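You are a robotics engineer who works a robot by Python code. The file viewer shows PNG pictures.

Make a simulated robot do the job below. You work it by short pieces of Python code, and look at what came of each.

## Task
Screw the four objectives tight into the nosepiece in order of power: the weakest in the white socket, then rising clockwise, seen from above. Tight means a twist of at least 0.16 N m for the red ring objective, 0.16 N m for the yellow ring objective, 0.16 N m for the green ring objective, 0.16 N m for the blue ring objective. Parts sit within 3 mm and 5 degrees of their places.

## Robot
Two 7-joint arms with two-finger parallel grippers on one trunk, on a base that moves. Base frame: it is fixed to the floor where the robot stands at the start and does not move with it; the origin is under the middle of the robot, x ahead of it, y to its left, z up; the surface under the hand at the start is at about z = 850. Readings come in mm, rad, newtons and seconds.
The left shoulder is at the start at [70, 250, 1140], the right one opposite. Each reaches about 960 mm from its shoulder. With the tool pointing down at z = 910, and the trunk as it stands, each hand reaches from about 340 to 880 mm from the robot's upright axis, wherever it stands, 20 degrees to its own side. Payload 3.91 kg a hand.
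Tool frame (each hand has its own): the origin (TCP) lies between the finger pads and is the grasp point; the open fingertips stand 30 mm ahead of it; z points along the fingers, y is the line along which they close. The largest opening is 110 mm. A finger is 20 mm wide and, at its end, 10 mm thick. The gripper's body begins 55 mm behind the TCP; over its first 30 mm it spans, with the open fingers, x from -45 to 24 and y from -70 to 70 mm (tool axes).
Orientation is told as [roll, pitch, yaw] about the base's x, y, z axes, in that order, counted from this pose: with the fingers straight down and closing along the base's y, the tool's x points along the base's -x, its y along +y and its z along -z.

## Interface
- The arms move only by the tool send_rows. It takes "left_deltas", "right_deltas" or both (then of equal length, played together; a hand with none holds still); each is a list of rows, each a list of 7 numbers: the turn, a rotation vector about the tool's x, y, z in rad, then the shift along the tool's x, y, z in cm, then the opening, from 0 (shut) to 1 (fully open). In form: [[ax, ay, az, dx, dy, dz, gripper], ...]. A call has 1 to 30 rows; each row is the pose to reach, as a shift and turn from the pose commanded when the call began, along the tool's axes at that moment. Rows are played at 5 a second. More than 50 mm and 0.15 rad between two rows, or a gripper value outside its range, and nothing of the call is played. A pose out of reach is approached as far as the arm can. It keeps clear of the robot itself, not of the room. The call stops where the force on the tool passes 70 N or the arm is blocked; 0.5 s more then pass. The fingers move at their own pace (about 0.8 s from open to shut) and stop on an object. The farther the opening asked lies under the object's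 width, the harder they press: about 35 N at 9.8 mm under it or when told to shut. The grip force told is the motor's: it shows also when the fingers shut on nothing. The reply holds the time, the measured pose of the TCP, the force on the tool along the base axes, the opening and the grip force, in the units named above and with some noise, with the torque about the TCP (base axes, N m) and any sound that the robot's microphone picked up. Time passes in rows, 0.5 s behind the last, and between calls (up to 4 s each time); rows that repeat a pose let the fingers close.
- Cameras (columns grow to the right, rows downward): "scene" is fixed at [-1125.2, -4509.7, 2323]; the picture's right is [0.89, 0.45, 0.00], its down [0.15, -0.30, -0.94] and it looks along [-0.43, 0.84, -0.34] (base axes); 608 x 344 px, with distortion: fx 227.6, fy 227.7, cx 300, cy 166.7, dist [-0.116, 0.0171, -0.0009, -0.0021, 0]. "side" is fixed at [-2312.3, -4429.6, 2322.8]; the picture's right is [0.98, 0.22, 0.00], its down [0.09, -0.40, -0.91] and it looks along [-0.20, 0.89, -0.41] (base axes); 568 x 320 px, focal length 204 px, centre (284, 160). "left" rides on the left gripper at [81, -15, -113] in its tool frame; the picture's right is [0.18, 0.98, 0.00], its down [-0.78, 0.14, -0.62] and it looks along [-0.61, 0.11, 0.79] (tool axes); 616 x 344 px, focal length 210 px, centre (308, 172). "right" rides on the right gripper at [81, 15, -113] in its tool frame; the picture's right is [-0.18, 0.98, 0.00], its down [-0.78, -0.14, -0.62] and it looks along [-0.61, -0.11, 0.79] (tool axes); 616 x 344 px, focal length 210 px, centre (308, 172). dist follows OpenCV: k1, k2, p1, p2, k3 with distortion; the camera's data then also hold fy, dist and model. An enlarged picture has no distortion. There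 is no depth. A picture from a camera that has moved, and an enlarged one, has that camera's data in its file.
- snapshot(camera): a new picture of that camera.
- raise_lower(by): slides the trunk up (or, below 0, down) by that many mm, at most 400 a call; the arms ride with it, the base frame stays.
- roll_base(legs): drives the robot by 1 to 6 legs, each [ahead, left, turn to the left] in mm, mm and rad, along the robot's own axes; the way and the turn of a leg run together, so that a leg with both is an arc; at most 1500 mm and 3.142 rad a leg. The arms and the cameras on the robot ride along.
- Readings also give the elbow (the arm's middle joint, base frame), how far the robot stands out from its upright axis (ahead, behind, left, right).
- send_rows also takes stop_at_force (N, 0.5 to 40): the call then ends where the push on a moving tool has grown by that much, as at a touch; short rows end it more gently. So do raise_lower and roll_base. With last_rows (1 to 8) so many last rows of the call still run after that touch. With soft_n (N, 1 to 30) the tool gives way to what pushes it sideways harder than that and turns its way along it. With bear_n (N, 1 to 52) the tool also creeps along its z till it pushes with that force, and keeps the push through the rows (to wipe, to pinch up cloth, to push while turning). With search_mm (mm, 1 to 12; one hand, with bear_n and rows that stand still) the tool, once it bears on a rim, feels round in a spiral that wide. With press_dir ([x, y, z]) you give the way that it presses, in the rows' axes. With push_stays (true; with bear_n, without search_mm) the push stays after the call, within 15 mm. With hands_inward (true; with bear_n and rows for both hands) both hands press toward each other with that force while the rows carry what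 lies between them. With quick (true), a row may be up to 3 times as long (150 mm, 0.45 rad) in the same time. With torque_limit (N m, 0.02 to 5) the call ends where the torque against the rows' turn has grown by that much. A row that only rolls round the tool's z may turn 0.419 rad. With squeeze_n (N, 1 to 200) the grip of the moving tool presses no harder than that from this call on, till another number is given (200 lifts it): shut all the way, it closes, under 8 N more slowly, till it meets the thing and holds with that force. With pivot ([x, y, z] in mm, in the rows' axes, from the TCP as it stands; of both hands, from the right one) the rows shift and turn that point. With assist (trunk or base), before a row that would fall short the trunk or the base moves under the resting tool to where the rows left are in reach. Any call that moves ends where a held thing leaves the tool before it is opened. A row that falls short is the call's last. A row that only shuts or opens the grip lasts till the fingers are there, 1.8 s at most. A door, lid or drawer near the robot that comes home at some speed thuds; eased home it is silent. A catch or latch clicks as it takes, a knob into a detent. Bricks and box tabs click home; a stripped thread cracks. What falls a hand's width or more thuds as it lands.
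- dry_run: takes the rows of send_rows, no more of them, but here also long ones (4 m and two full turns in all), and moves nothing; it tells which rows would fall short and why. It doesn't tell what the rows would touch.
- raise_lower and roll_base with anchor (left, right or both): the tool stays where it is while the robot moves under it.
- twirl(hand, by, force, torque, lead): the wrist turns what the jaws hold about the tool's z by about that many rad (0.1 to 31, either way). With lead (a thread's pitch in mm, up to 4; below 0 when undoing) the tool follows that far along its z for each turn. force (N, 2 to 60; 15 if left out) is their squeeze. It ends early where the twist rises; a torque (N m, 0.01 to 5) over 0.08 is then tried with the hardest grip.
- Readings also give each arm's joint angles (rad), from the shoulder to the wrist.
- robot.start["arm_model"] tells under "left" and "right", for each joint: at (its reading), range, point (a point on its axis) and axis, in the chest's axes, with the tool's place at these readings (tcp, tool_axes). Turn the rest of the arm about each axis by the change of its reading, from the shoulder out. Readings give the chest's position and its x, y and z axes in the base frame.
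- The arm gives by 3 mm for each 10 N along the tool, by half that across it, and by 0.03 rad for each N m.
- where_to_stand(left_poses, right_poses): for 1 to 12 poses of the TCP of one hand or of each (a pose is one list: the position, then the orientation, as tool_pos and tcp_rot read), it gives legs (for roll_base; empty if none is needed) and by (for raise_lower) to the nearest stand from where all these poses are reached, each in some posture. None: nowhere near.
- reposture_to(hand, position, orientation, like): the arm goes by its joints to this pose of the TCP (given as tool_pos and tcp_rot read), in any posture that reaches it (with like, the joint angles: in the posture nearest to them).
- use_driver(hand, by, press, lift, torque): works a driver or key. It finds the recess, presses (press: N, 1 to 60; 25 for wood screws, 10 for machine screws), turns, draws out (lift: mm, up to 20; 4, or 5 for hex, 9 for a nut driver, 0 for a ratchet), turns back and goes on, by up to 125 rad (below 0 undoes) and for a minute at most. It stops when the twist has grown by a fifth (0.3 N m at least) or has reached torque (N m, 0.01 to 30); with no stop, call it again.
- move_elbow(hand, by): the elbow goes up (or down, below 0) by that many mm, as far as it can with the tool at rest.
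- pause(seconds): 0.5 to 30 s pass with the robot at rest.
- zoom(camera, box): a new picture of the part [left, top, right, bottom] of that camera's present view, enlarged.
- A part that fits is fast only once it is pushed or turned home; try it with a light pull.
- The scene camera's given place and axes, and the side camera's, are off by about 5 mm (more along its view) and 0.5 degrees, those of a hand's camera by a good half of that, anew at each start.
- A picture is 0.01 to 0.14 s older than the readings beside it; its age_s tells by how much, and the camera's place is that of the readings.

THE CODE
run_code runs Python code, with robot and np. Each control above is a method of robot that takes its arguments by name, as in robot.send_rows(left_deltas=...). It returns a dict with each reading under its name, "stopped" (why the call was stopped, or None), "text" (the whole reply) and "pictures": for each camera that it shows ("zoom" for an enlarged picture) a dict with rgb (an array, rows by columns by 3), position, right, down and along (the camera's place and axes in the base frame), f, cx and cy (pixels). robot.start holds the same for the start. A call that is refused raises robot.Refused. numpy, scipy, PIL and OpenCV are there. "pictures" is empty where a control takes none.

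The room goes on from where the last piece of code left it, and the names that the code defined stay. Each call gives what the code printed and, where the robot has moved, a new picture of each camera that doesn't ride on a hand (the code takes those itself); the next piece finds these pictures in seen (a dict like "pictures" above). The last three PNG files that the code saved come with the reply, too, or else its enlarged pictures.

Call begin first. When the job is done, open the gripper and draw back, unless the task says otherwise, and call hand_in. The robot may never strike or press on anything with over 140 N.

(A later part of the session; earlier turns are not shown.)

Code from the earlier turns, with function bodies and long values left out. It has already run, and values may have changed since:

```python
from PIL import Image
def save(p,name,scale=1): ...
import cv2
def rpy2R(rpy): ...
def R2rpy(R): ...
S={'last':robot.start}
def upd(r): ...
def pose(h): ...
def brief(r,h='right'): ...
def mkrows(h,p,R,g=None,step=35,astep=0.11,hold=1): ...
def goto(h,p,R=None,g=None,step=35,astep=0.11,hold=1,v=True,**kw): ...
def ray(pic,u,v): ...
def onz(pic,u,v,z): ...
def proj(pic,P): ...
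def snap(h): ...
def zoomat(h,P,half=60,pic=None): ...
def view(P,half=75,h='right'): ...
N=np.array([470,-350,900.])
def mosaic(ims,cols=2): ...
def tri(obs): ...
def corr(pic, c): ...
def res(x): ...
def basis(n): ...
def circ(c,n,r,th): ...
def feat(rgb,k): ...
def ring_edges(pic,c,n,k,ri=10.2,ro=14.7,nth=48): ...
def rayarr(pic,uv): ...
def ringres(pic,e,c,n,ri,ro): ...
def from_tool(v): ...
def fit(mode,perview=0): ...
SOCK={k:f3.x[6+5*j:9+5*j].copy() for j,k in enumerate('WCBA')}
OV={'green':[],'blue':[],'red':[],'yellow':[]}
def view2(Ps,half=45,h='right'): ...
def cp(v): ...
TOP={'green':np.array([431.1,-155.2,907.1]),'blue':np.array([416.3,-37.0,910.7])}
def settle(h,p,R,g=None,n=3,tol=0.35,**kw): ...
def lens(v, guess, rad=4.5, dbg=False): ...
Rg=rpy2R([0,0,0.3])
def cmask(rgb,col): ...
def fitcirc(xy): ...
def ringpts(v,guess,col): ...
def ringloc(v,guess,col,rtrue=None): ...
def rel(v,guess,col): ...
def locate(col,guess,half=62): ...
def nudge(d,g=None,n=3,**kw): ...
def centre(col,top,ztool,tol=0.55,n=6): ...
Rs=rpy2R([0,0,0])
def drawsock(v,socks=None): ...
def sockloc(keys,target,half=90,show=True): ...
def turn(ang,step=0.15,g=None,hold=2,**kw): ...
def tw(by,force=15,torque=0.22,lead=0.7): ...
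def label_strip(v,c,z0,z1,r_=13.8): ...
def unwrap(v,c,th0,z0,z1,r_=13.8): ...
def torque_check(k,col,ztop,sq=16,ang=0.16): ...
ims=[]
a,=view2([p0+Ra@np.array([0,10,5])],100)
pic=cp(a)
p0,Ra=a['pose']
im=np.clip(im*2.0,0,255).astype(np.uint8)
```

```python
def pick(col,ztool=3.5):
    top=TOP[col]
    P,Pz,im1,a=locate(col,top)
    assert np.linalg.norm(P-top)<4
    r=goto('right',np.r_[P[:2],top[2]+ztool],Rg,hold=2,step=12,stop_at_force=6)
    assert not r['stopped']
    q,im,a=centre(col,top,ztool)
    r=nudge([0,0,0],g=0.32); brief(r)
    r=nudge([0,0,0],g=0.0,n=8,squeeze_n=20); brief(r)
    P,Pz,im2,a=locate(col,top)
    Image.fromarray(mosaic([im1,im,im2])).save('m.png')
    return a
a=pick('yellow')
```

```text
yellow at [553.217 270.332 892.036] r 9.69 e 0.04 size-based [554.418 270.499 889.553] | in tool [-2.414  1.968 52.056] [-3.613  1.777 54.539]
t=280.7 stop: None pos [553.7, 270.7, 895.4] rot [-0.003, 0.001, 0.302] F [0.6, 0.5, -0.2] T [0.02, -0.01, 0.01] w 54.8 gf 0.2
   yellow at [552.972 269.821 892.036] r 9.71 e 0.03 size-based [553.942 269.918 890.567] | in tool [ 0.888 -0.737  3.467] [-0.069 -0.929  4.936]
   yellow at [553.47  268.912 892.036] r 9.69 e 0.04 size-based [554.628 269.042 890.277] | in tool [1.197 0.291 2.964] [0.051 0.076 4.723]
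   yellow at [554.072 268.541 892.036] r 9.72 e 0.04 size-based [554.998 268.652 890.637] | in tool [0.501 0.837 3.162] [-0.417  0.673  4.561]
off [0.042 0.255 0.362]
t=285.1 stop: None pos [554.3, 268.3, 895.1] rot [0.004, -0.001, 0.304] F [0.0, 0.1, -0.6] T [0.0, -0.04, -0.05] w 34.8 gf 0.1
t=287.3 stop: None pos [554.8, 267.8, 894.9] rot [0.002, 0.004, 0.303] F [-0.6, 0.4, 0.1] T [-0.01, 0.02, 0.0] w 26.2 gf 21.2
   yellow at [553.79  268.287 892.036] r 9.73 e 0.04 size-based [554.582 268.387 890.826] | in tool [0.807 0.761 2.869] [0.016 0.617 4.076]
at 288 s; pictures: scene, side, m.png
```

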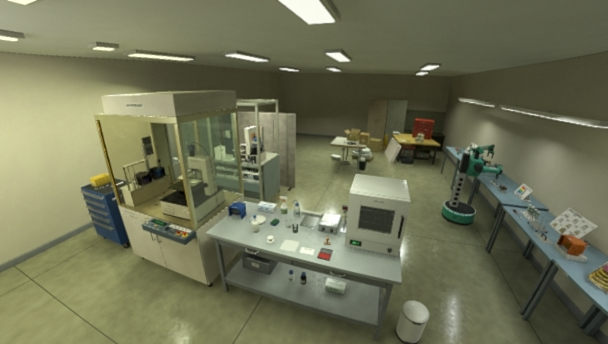

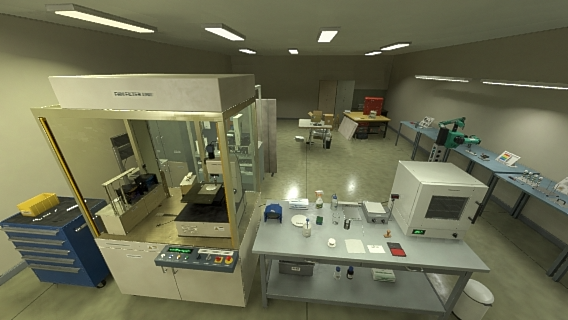

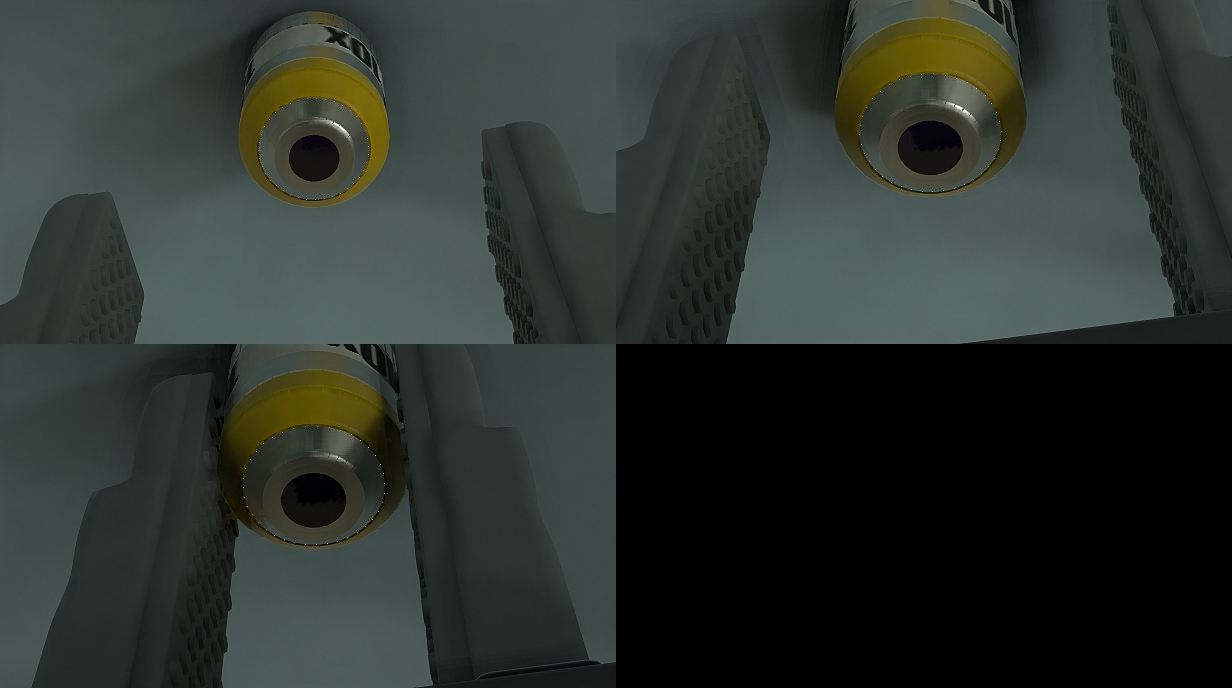

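```python
def hover(k,keys,stub,R=None,zc=1025,yoff=0.5):
    R=Rs if R is None else R
    goto('right',np.r_[SOCK[k][:2],zc],R)
    goto('right',np.r_[SOCK[k][:2],923.3+stub+28],R,hold=2,step=20)
    q,im1,d=sockloc(k,k,70)
    assert np.linalg.norm(d)<3.5
    r=goto('right',np.r_[(SOCK[k]+d)[:2],923.3+stub+4.5],R,hold=2,step=12,stop_at_force=6); assert not r['stopped']
    for i in range(7):
        q,im,d=sockloc(keys,k,85)
        e=q-[0,yoff,stub+4.5]
        assert np.linalg.norm(e)<5
        if np.hypot(*e[:2])<0.5 or i==6: break
        nudge(e*[0.8,0.8,0.5])
    Image.fromarray(np.vstack([im1,im])).save('z1.png'); brief(S['last'])
p0,Ra=pose('right')
goto('right',p0+[0,0,30],step=15)
goto('right',[550,230,1025],Rg)
hover('C','B',44.4)
```

```text
t=288.7 stop: None pos [553.7, 269.5, 926.4] rot [0.0, 0.002, 0.303] F [-0.4, 0.0, -1.8] T [0.0, 0.0, -0.04] w 26.2 gf 20.3
t=290.1 stop: None pos [550.7, 229.6, 1024.5] rot [0.0, 0.004, 0.303] F [0.4, 0.3, -0.7] T [0.03, -0.02, 0.03] w 26.2 gf 20.8
t=294.0 stop: None pos [496.5, -323.0, 1021.5] rot [0.007, -0.006, -0.002] F [-0.4, 0.1, -0.3] T [0.03, 0.0, 0.02] w 25.9 gf 20.4
t=294.8 stop: None pos [497.7, -323.8, 996.3] rot [0.004, 0.003, -0.002] F [-0.3, 0.3, -1.1] T [0.02, 0.0, 0.01] w 25.9 gf 20.6
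  sock shift [-0.398 -0.416 -0.417] n {'C': 92} med 0.04 target in tool [-0.491  1.108 73.593]
t=297.0 stop: None pos [498.3, -321.2, 973.6] rot [-0.005, 0.0, -0.001] F [-0.4, 0.2, -1.7] T [0.02, 0.02, -0.03] w 25.9 gf 21.0
  sock shift [0.83  0.597 1.056] n {'B': 144} med 0.04 target in tool [-1.102 -0.038 49.318]
  sock shift [-1.104  0.236 -0.018] n {'B': 144} med 0.04 target in tool [-0.067  0.495 48.189]
t=298.6 stop: None pos [497.4, -322.0, 971.4] rot [-0.005, 0.0, -0.001] F [0.3, -0.4, -1.3] T [-0.01, 0.01, 0.0] w 25.9 gf 20.0
at 299 s; pictures: scene, side, z1.png
```

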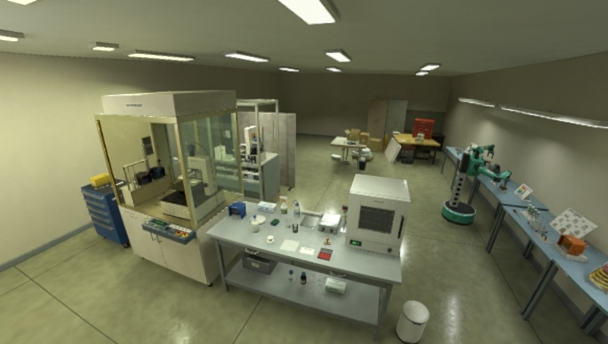

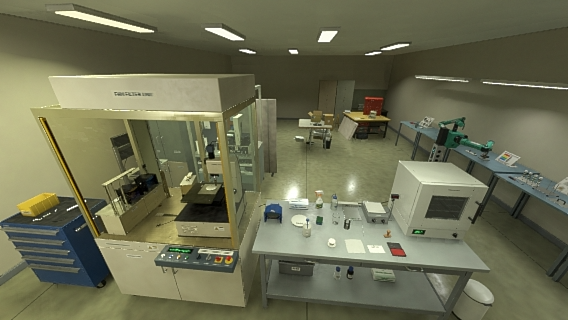

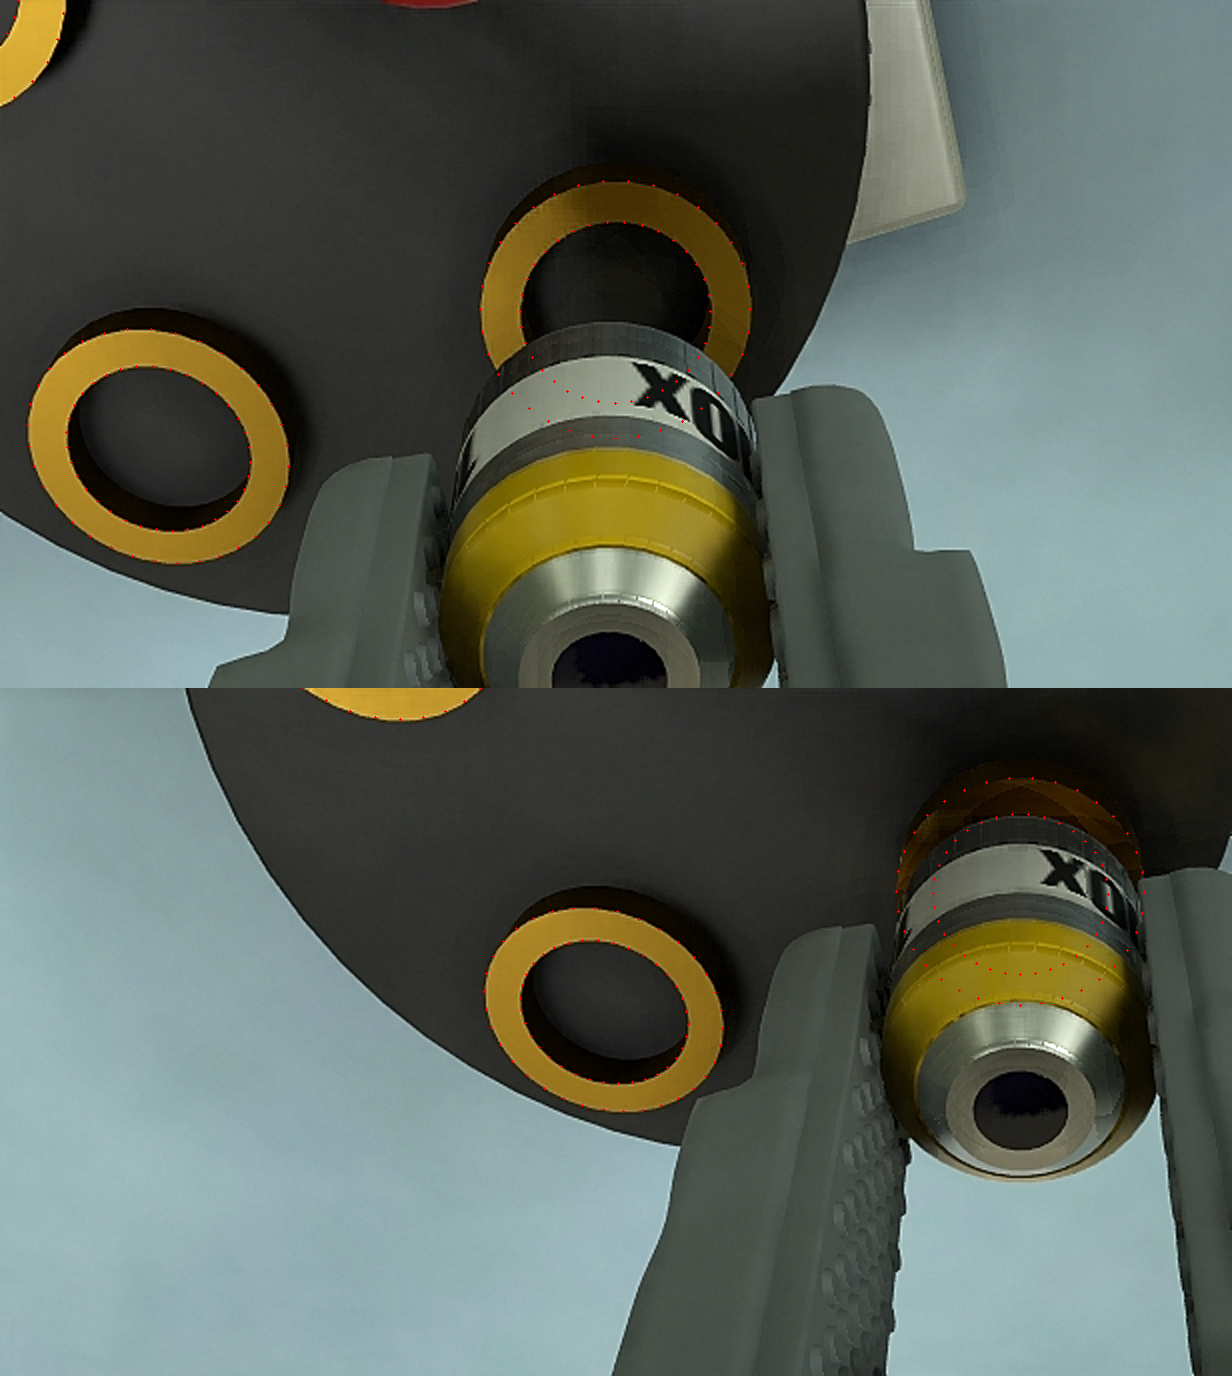

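```python
r=nudge([0,0,0],n=12,bear_n=5); brief(r)
r=nudge([0,0,0],n=6,bear_n=5); brief(r)
q,im,d=sockloc('B','C',85)
Image.fromarray(im).save('z1.png')
P,Pz,im2,a=locate('yellow',pose('right')[0]-[0,0,3.5])
```

```text
t=301.2 stop: None pos [499.4, -321.5, 966.1] rot [-0.003, 0.0, -0.001] F [0.3, -1.3, 4.4] T [-0.01, 0.11, 0.01] w 25.9 gf 20.8
t=302.6 stop: None pos [499.3, -321.5, 966.1] rot [-0.003, 0.0, -0.001] F [-1.1, -1.5, 4.5] T [0.02, 0.04, -0.04] w 25.9 gf 20.3
  sock shift [0.461 0.995 0.232] n {'B': 144} med 0.04 target in tool [ 0.268  0.64  42.639]
   yellow at [ 498.857 -320.905  962.6  ] r 9.77 e 0.04 size-based [ 499.337 -320.995  961.868] | in tool [0.443 0.605 3.498] [-0.036  0.518  4.231]
at 304 s; pictures: scene, side, z1.png
```

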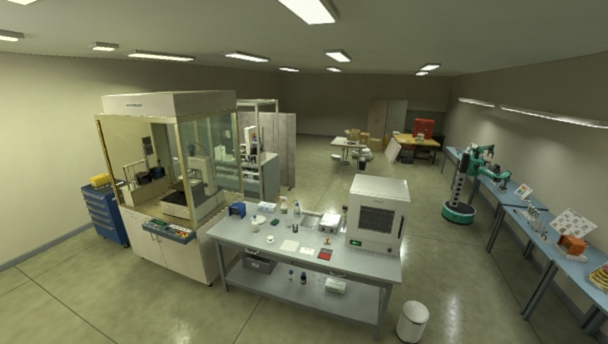

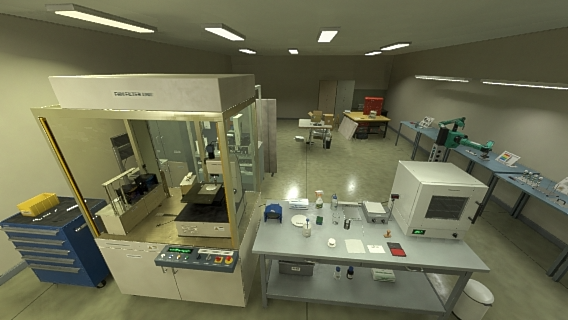

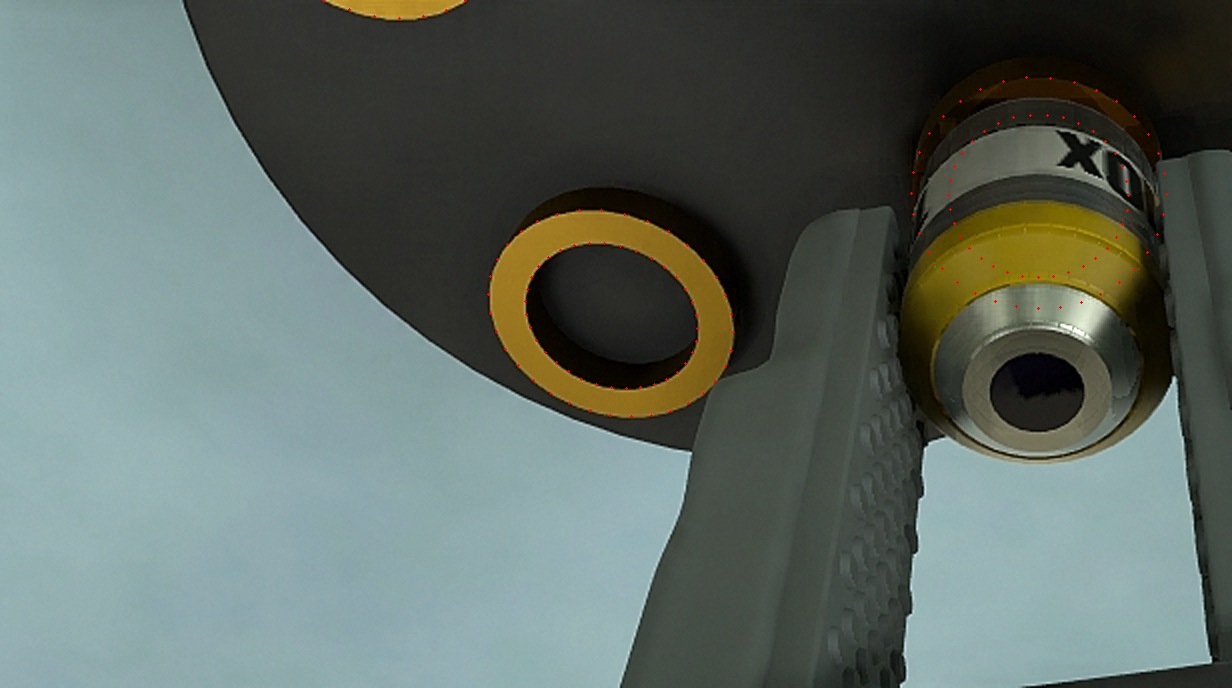

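```python
def start_thread():
    r=turn(1.3,bear_n=5,torque_limit=0.1)
    if r['stopped']: return r
    r=turn(1.3,bear_n=5,torque_limit=0.1)
    if r['stopped']: return r
    print('pull'); r=nudge([0,0,-3],n=4); brief(r); print(r.get('right_mean force'))
    r=nudge([0,0,0],n=6,bear_n=2); brief(r)
    return r
r=start_thread()
a,=view2([SOCK['C']+[0,0,15]],80); Image.fromarray(drawsock(a)).save('z1.png')
```

```text
t=306.0 stop: None pos [499.0, -321.9, 966.0] rot [-0.001, -0.01, -1.298] F [0.8, -2.7, 4.1] T [-0.02, 0.02, 0.02] w 25.9 gf 20.2
    right_mean force: [0.16, -2.79, 3.91]
    right joints allow a turn about the tool's z of: [3.84, -2.094]
t=308.4 stop: None pos [499.0, -322.4, 966.0] rot [0.0, -0.006, -2.597] F [-4.0, -2.0, 3.5] T [0.0, 0.04, 0.04] w 25.9 gf 20.4
    right_mean force: [-3.44, -1.55, 3.94]
    right joints allow a turn about the tool's z of: [2.618, -3.316]
pull
t=309.3 stop: None pos [499.0, -322.4, 966.0] rot [0.002, -0.006, -2.598] F [-4.3, -1.0, -3.5] T [0.02, -0.01, -0.03] w 25.9 gf 20.4
[-3.86, -1.39, -2.98]
t=310.8 stop: None pos [499.0, -322.4, 966.0] rot [0.002, -0.006, -2.598] F [-4.4, -0.4, -1.0] T [-0.05, -0.05, -0.01] w 25.9 gf 20.6
at 311 s; pictures: scene, side, z1.png
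```

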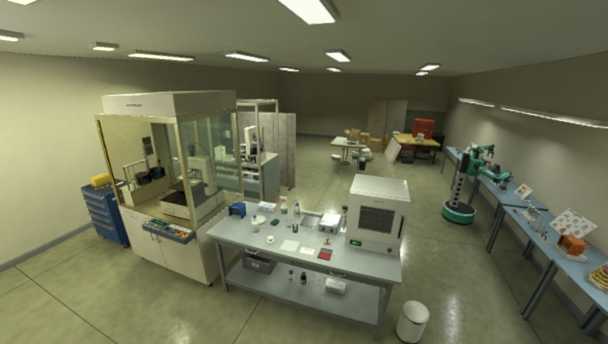

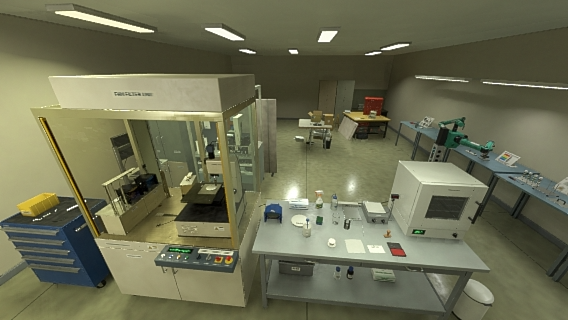

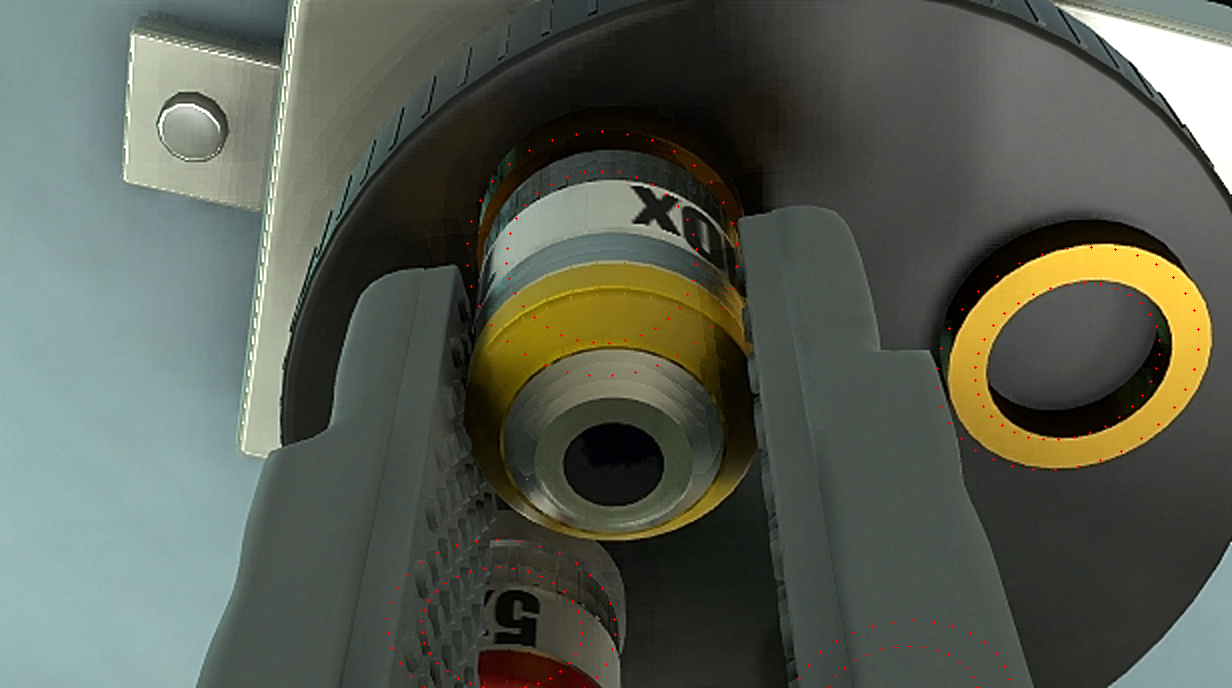

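```python
r=tw(28,torque=0.24)
a,=view2([SOCK['C']+[0,0,15]],80); Image.fromarray(drawsock(a)).save('z1.png')
```

```text
t=378.2 stop: None pos [499.2, -321.3, 965.2] rot [0.01, -0.008, 1.408] F [0.2, -0.2, -1.1] T [0.01, 0.0, -0.02] w 41.0 gf 0.0
    right_mean force: [0.15, -0.03, -0.14]
    fingers rolled: 21.118
    strokes: 8
at 379 s; pictures: scene, side, z1.png
```

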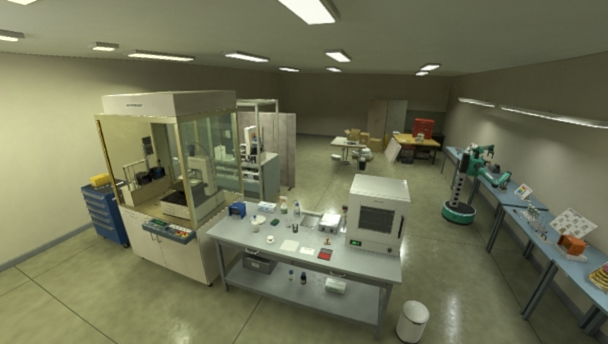

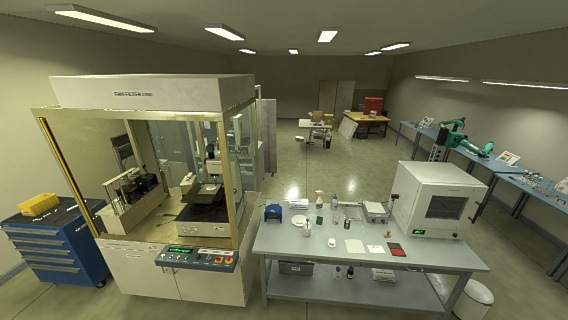

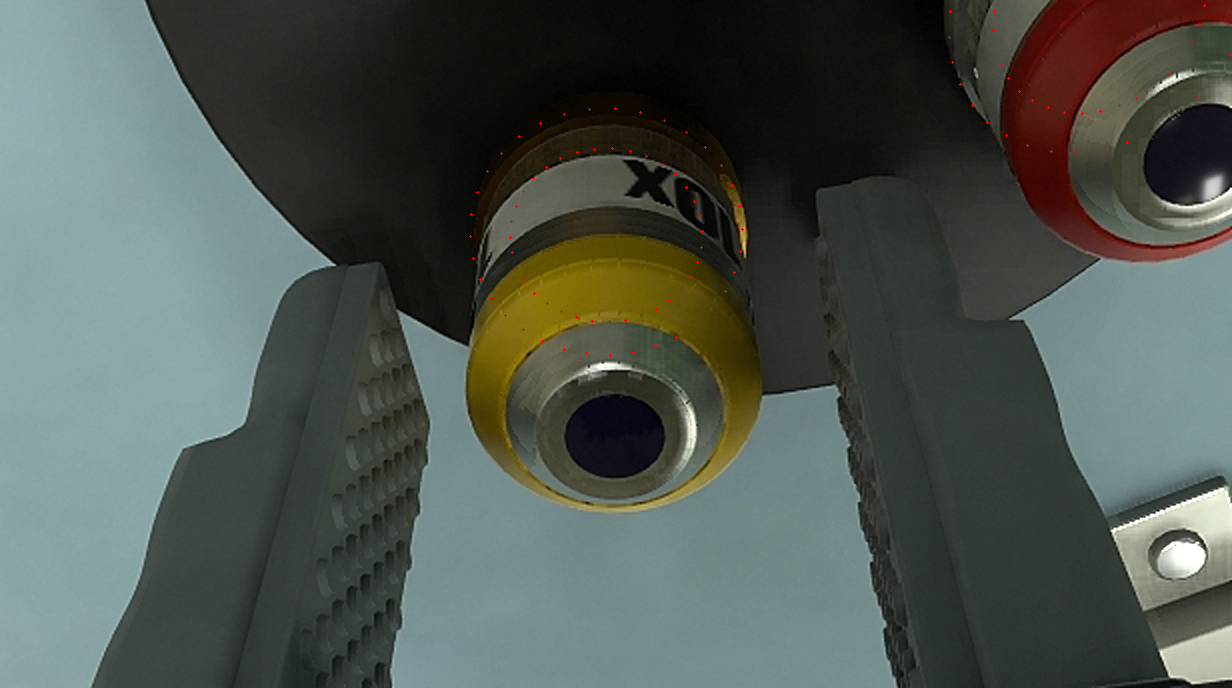

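```python
print(S['last']['right_joint angles'])
r=tw(8,torque=0.24); print(r['right_joint angles'])
a,=view2([SOCK['C']+[0,0,15]],80); Image.fromarray(drawsock(a)).save('z1.png')
```

```text
[0.96, 1.0, -0.763, 2.051, -1.726, 1.95, 2.627]
t=417.6 stop: the twist at the wrist rose to the torque asked for pos [498.0, -323.3, 967.3] rot [-0.003, -0.007, -2.5] F [-0.1, -0.4, -0.8] T [-0.02, 0.02, 0.01] w 40.6 gf 0.1
    right_mean force: [-0.08, -0.18, 0.01]
    fingers rolled: 3.194
    strokes: 5
    stopped: the twist at the wrist rose to the torque asked for
[1.025, 1.03, -0.846, 2.056, -1.705, 1.913, 0.262]
at 418 s; pictures: scene, side, z1.png
```

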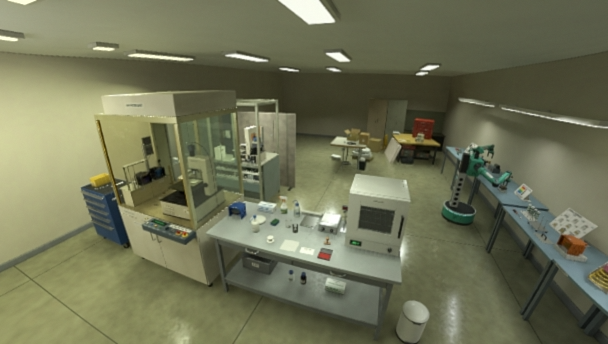

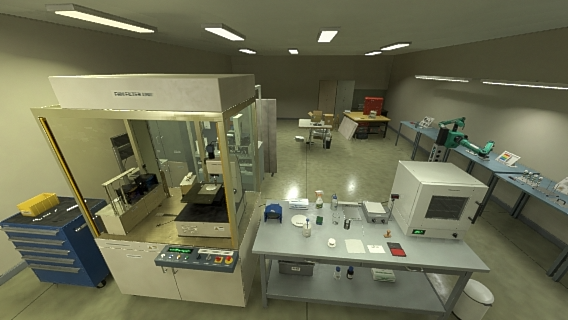

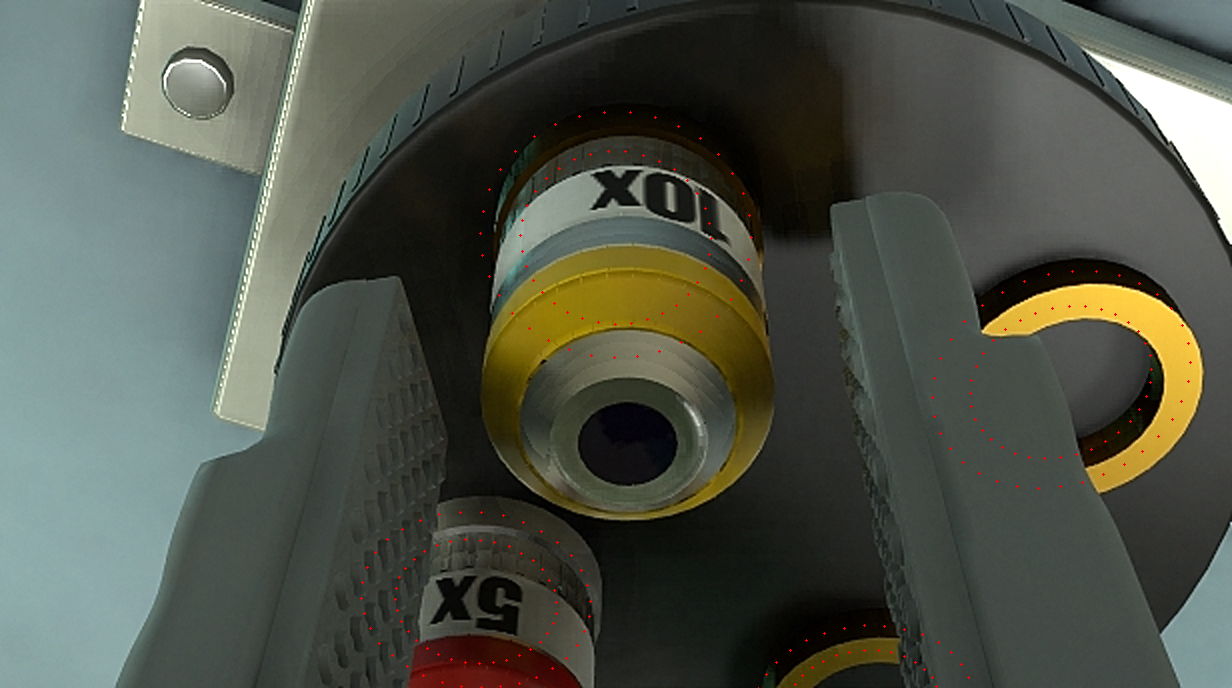

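```python
q,_,_=centre('yellow',np.r_[SOCK['C'][:2],959.0],6.5,tol=0.7,n=4)
im=torque_check('C','yellow',959.0,sq=17.5,ang=0.16); Image.fromarray(im).save('z1.png')
```

```text
yellow at [ 497.466 -324.039  959.   ] r 9.86 e 0.04 size-based [ 497.721 -323.913  959.431] | in tool [-0.732  0.357  8.304] [-0.456  0.408  7.872]
   yellow at [ 499.466 -322.205  959.   ] r 9.84 e 0.04 size-based [ 499.562 -322.158  959.163] | in tool [0.301 0.465 7.097] [0.405 0.484 6.933]
off [ 0.353 -0.026  0.515]
   yellow at [ 499.437 -322.229  959.   ] r 9.83 e 0.05 size-based [ 499.433 -322.231  958.992] | in tool [0.263 0.466 7.097] [0.258 0.465 7.105]
t=422.9 stop: None pos [499.1, -322.0, 966.0] rot [-0.002, -0.004, -2.498] F [0.7, -1.1, 1.8] T [0.03, 0.02, 0.05] w 25.7 gf 16.8
t=427.2 stop: None pos [499.0, -321.8, 966.0] rot [-0.004, -0.001, -2.656] F [1.9, 0.9, 1.2] T [0.04, -0.03, 0.22] w 26.4 gf 17.1
    right joints allow a turn about the tool's z of: [2.443, -3.316]
base 0.028 T [0.22, 0.21, 0.22, 0.22, 0.21, 0.22] mean 0.217
t=431.1 stop: None pos [498.9, -322.0, 965.6] rot [-0.003, -0.002, -2.665] F [0.6, -0.3, 0.0] T [0.0, 0.0, 0.02] w 40.2 gf 0.0
t=432.0 stop: None pos [499.3, -322.1, 965.7] rot [-0.001, -0.005, -2.504] F [0.0, 0.3, -0.3] T [-0.01, 0.01, -0.01] w 40.2 gf 0.0
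    right_mean force: [0.21, 0.25, -0.33]
    right joints allow a turn about the tool's z of: [2.618, -3.142]
   yellow at [ 499.447 -322.227  959.   ] r 9.83 e 0.05 size-based [ 499.479 -322.212  959.054] | in tool [0.016 0.277 6.6  ] [0.051 0.283 6.545]
at 433 s; pictures: scene, side, z1.png
```

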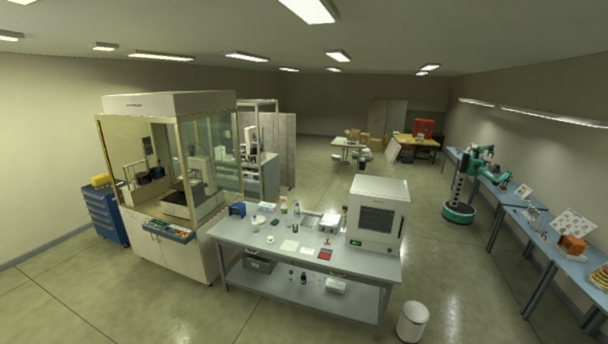

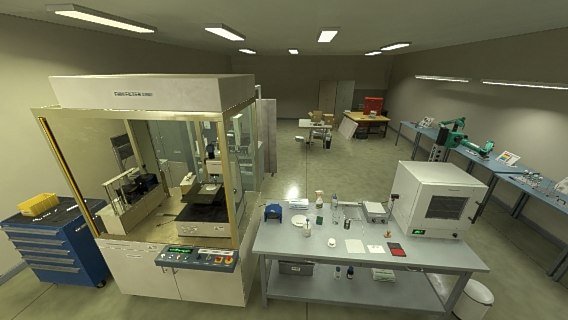

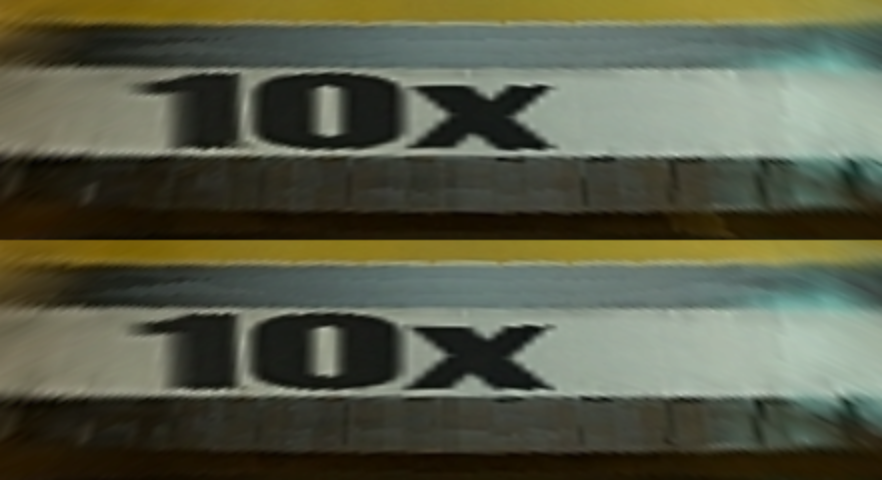

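```python
g=OV['green']
print(tri([(cp(g[0]),(235,240)),(cp(g[1]),(137,39)),(cp(g[2]),(157,50))]))
print(tri([(cp(g[0]),(436,202)),(cp(g[1]),(254,253))]))
p0,Ra=pose('right')
goto('right',p0+[0,0,65],step=15)
goto('right',[470,-250,1030],rpy2R([0,0,-1.2]),g=0.5)
Rg=rpy2R([0,0,0.0])
goto('right',np.r_[TOP['green'][:2],1010],Rg)
goto('right',np.r_[TOP['green'][:2],958],Rg,hold=2)
P,Pz,im,a=locate('green',TOP['green']); Image.fromarray(im).save('z1.png'); save(a['pic'],'r.png',2); print(S['last']['right_joint angles'])
```

```text
(array([ 410.328, -187.409,  865.826]), [array([-0.5, -0.6]), array([-1.2,  1.1]), array([ 0.5, -0.3])])
(array([ 459.248, -181.433,  865.884]), [array([-1. , -1.9]), array([-1.7,  1.6])])
t=434.0 stop: None pos [497.1, -322.5, 1029.6] rot [-0.001, -0.005, -2.506] F [-0.5, 0.3, 0.0] T [-0.01, 0.01, 0.03] w 40.2 gf 0.0
t=437.0 stop: None pos [470.5, -250.9, 1030.5] rot [-0.001, 0.0, -1.198] F [-0.9, 1.1, 0.3] T [-0.02, 0.0, 0.0] w 55.2 gf 0.0
t=439.7 stop: None pos [431.1, -153.7, 1009.6] rot [-0.002, -0.002, -0.002] F [-0.2, -0.2, -0.2] T [-0.03, 0.02, 0.03] w 55.2 gf 0.0
t=440.6 stop: None pos [429.9, -156.5, 958.1] rot [0.006, 0.004, 0.006] F [0.7, 0.7, -0.4] T [-0.01, -0.04, -0.02] w 55.2 gf 0.1
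   green at [ 430.662 -155.754  907.1  ] r 9.64 e 0.04 size-based [ 432.265 -156.019  903.705] | in tool [-0.971  0.334 51.199] [-2.586  0.039 54.586]
[1.396, 0.785, -1.363, 2.25, -1.613, 1.707, -1.7]
at 441 s; pictures: scene, side, z1.png, r.png
```

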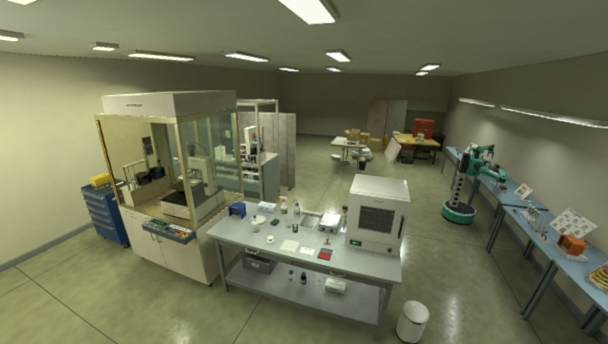

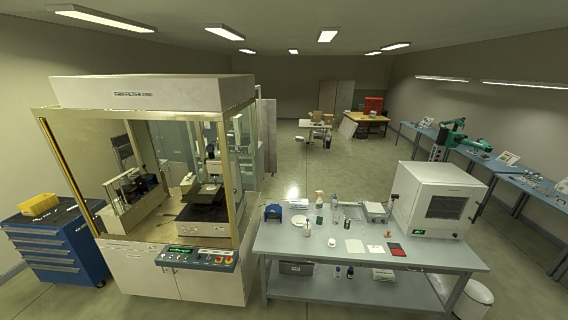

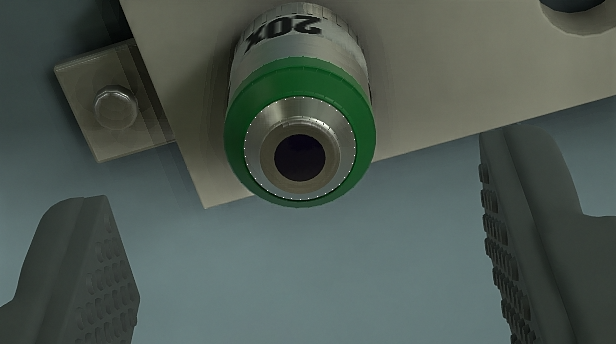

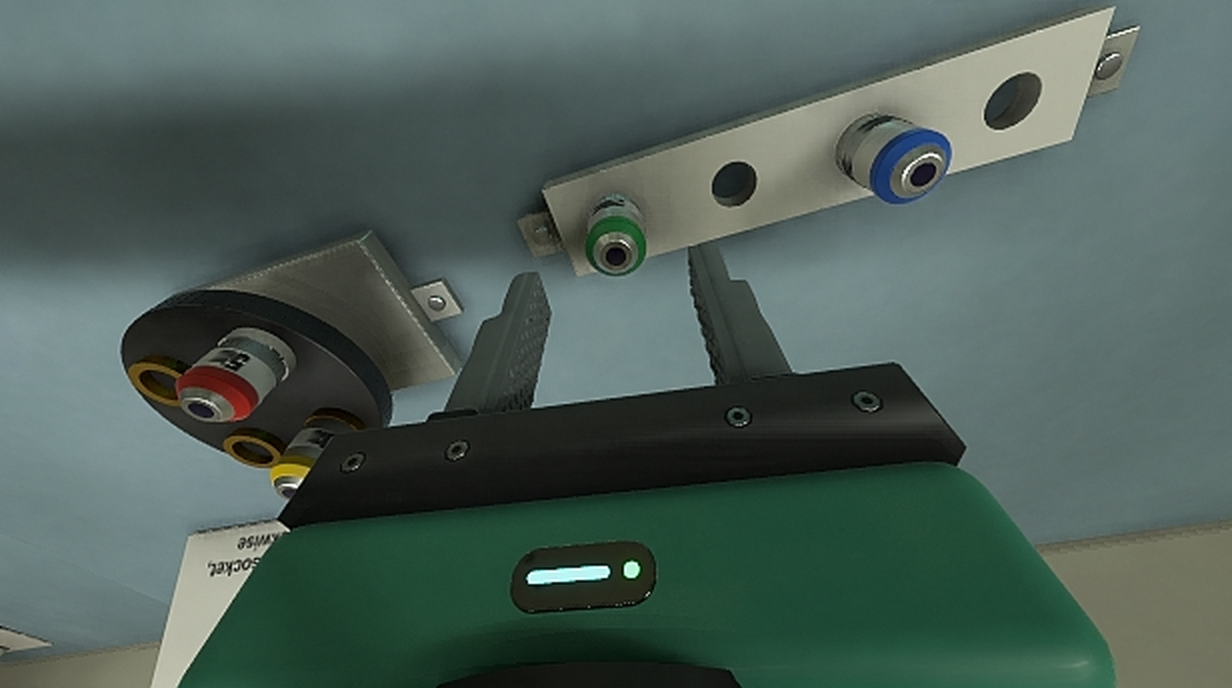

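```python
TOP['green']=np.array([431.2,-155.4,906.4]); RT=9.76
a=pick('green',4.0)
```

```text
green at [ 431.007 -155.833  906.4  ] r 9.68 e 0.04 size-based [ 431.676 -155.944  904.982] | in tool [-1.318  0.248 51.998] [-1.993  0.125 53.412]
t=444.1 stop: None pos [432.4, -157.0, 910.1] rot [0.001, -0.001, -0.002] F [-0.3, 0.3, -0.4] T [-0.01, -0.02, 0.0] w 55.2 gf 0.0
   green at [ 431.17  -156.719  906.4  ] r 9.67 e 0.04 size-based [ 431.878 -156.854  905.306] | in tool [1.234 0.174 3.899] [0.527 0.04  4.994]
   green at [ 430.629 -154.088  906.4  ] r 9.63 e 0.04 size-based [ 431.669 -154.283  904.819] | in tool [0.674 0.307 2.8  ] [-0.365  0.113  4.382]
off [ 0.155 -0.29  -0.409]
t=447.2 stop: None pos [431.2, -154.8, 909.9] rot [-0.003, -0.01, -0.002] F [0.6, 0.2, -0.8] T [-0.01, 0.01, 0.0] w 34.8 gf 0.1
t=449.4 stop: None pos [431.5, -154.5, 910.0] rot [-0.007, -0.003, -0.002] F [-0.5, -0.2, 0.5] T [-0.01, -0.01, -0.03] w 25.8 gf 20.7
   green at [ 431.752 -154.06   906.4  ] r 9.71 e 0.05 size-based [ 432.167 -154.14   905.776] | in tool [-0.24   0.466  3.598] [-0.653  0.391  4.223]
at 450 s; pictures: scene, side, m.png
```

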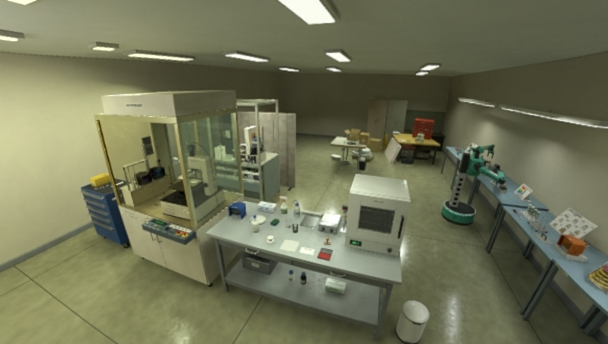

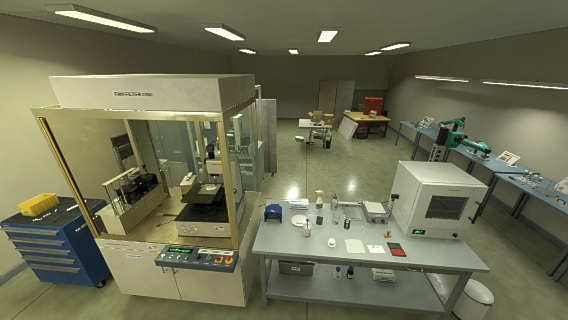

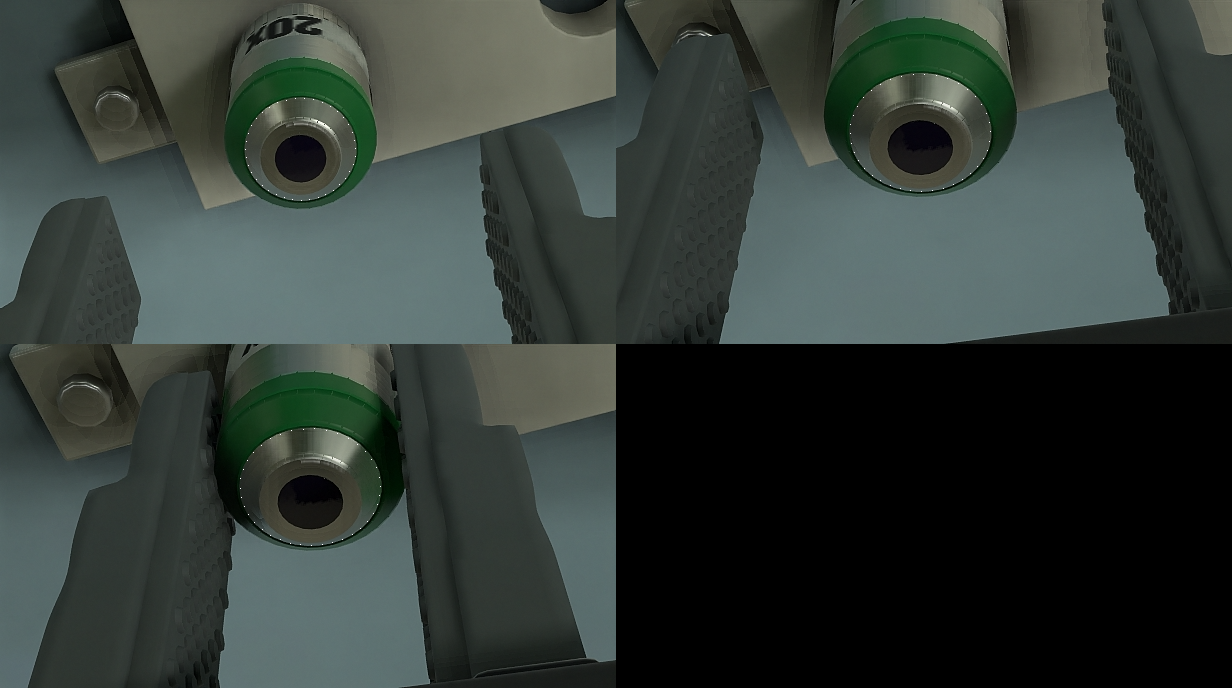

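```python
p0,Ra=pose('right')
r=goto('right',p0+[0,0,20],step=7,stop_at_force=8); assert not r['stopped']
goto('right',np.r_[p0[:2],1035],Rg)
hover('B','A',49.5,zc=1035)
```

```text
t=451.1 stop: None pos [432.0, -156.5, 931.5] rot [-0.007, -0.004, -0.002] F [-0.6, 0.0, -1.7] T [-0.01, 0.01, 0.04] w 25.8 gf 20.4
t=452.4 stop: None pos [431.4, -152.9, 1034.1] rot [0.0, 0.005, -0.002] F [0.8, -0.4, -2.6] T [-0.01, 0.01, 0.05] w 25.8 gf 20.5
t=455.1 stop: None pos [507.3, -375.0, 1033.2] rot [0.008, -0.002, 0.0] F [-1.1, -0.7, -1.3] T [0.01, -0.03, -0.02] w 25.8 gf 20.6
t=456.0 stop: None pos [502.4, -377.1, 1000.4] rot [0.0, -0.005, -0.002] F [0.4, 0.5, -0.3] T [0.04, 0.0, 0.0] w 25.8 gf 20.4
  sock shift [ 0.095 -0.544 -0.005] n {'B': 93} med 0.04 target in tool [-2.575  1.542 77.363]
t=458.0 stop: None pos [503.2, -376.1, 978.7] rot [-0.001, 0.0, 0.001] F [0.2, -0.2, -1.1] T [0.01, 0.0, 0.01] w 25.8 gf 20.6
  sock shift [-1.057 -1.093  0.529] n {'A': 128} med 0.04 target in tool [-0.91   0.047 55.115]
  sock shift [ 0.421  0.561 -0.178] n {'A': 144} med 0.04 target in tool [ 0.112 -0.198 53.922]
  sock shift [0.213 1.26  1.157] n {'A': 144} med 0.04 target in tool [ 0.019  0.7   53.486]
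t=461.3 stop: None pos [505.4, -374.4, 977.9] rot [-0.001, 0.0, 0.001] F [-0.3, 0.4, -1.1] T [0.01, -0.03, 0.01] w 25.8 gf 21.1
at 461 s; pictures: scene, side, z1.png
```

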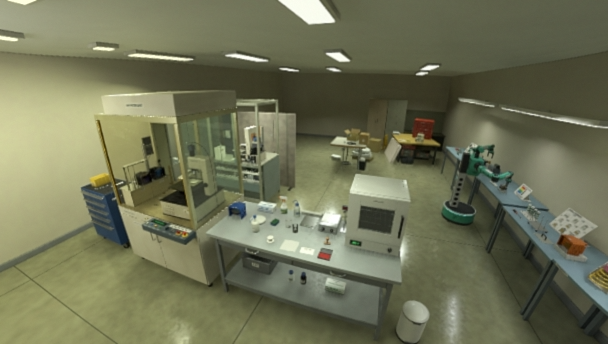

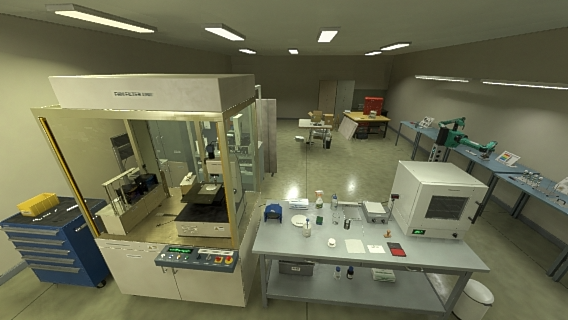

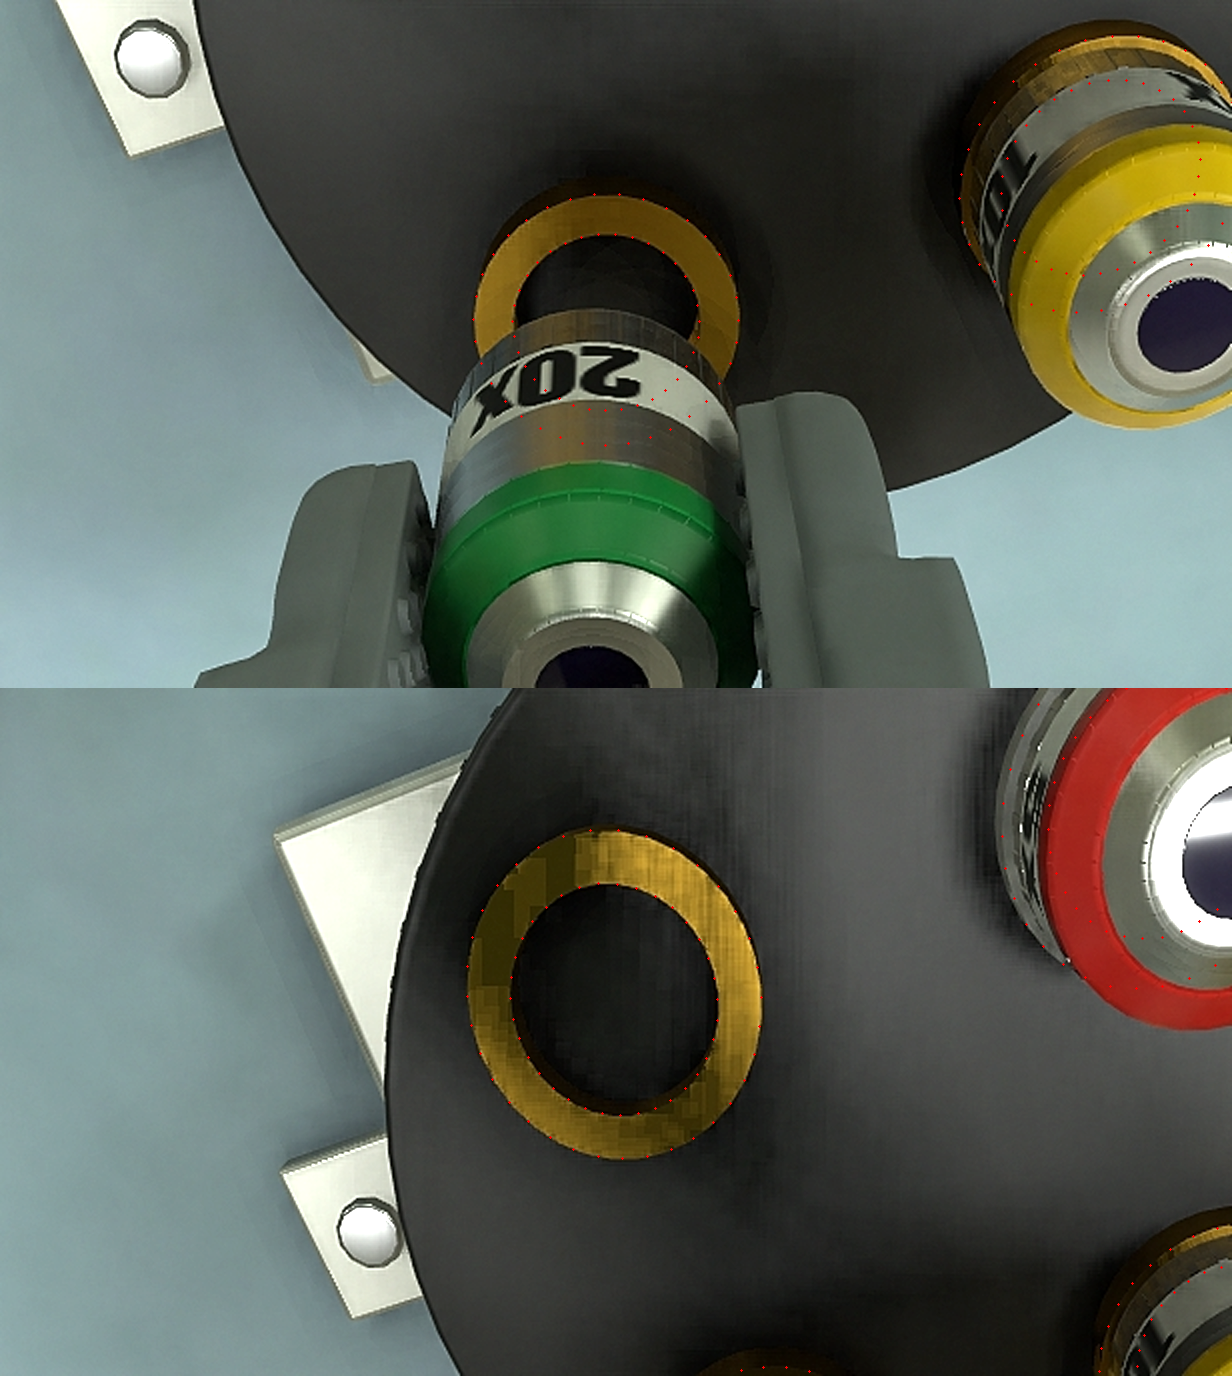

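```python
r=nudge([0,0,0],n=12,bear_n=5); brief(r)
r=nudge([0,0,0],n=6,bear_n=5); brief(r)
q,im,d=sockloc('A','B',85)
a,=view2([SOCK['B']+[0,0,15]],70); Image.fromarray(drawsock(a,{k:SOCK[k]+d for k in SOCK})).save('z1.png')
P,Pz,im2,a=locate('green',pose('right')[0]-[0,0,3.8])
```

```text
t=463.8 stop: None pos [504.4, -375.6, 970.2] rot [-0.002, -0.002, -0.001] F [0.7, -0.3, 4.9] T [0.0, 0.03, -0.02] w 25.8 gf 20.4
t=465.2 stop: None pos [504.4, -375.6, 970.2] rot [-0.002, -0.002, -0.001] F [-0.2, -0.5, 4.6] T [0.0, -0.05, -0.01] w 25.8 gf 20.5
  sock shift [-0.808 -0.096 -0.194] n {'A': 142} med 0.04 target in tool [ 0.135  0.584 47.137]
   green at [ 504.628 -375.081  966.4  ] r 9.73 e 0.04 size-based [ 504.895 -375.13   965.997] | in tool [-0.32   0.527  3.8  ] [-0.586  0.479  4.203]
at 467 s; pictures: scene, side, z1.png
```

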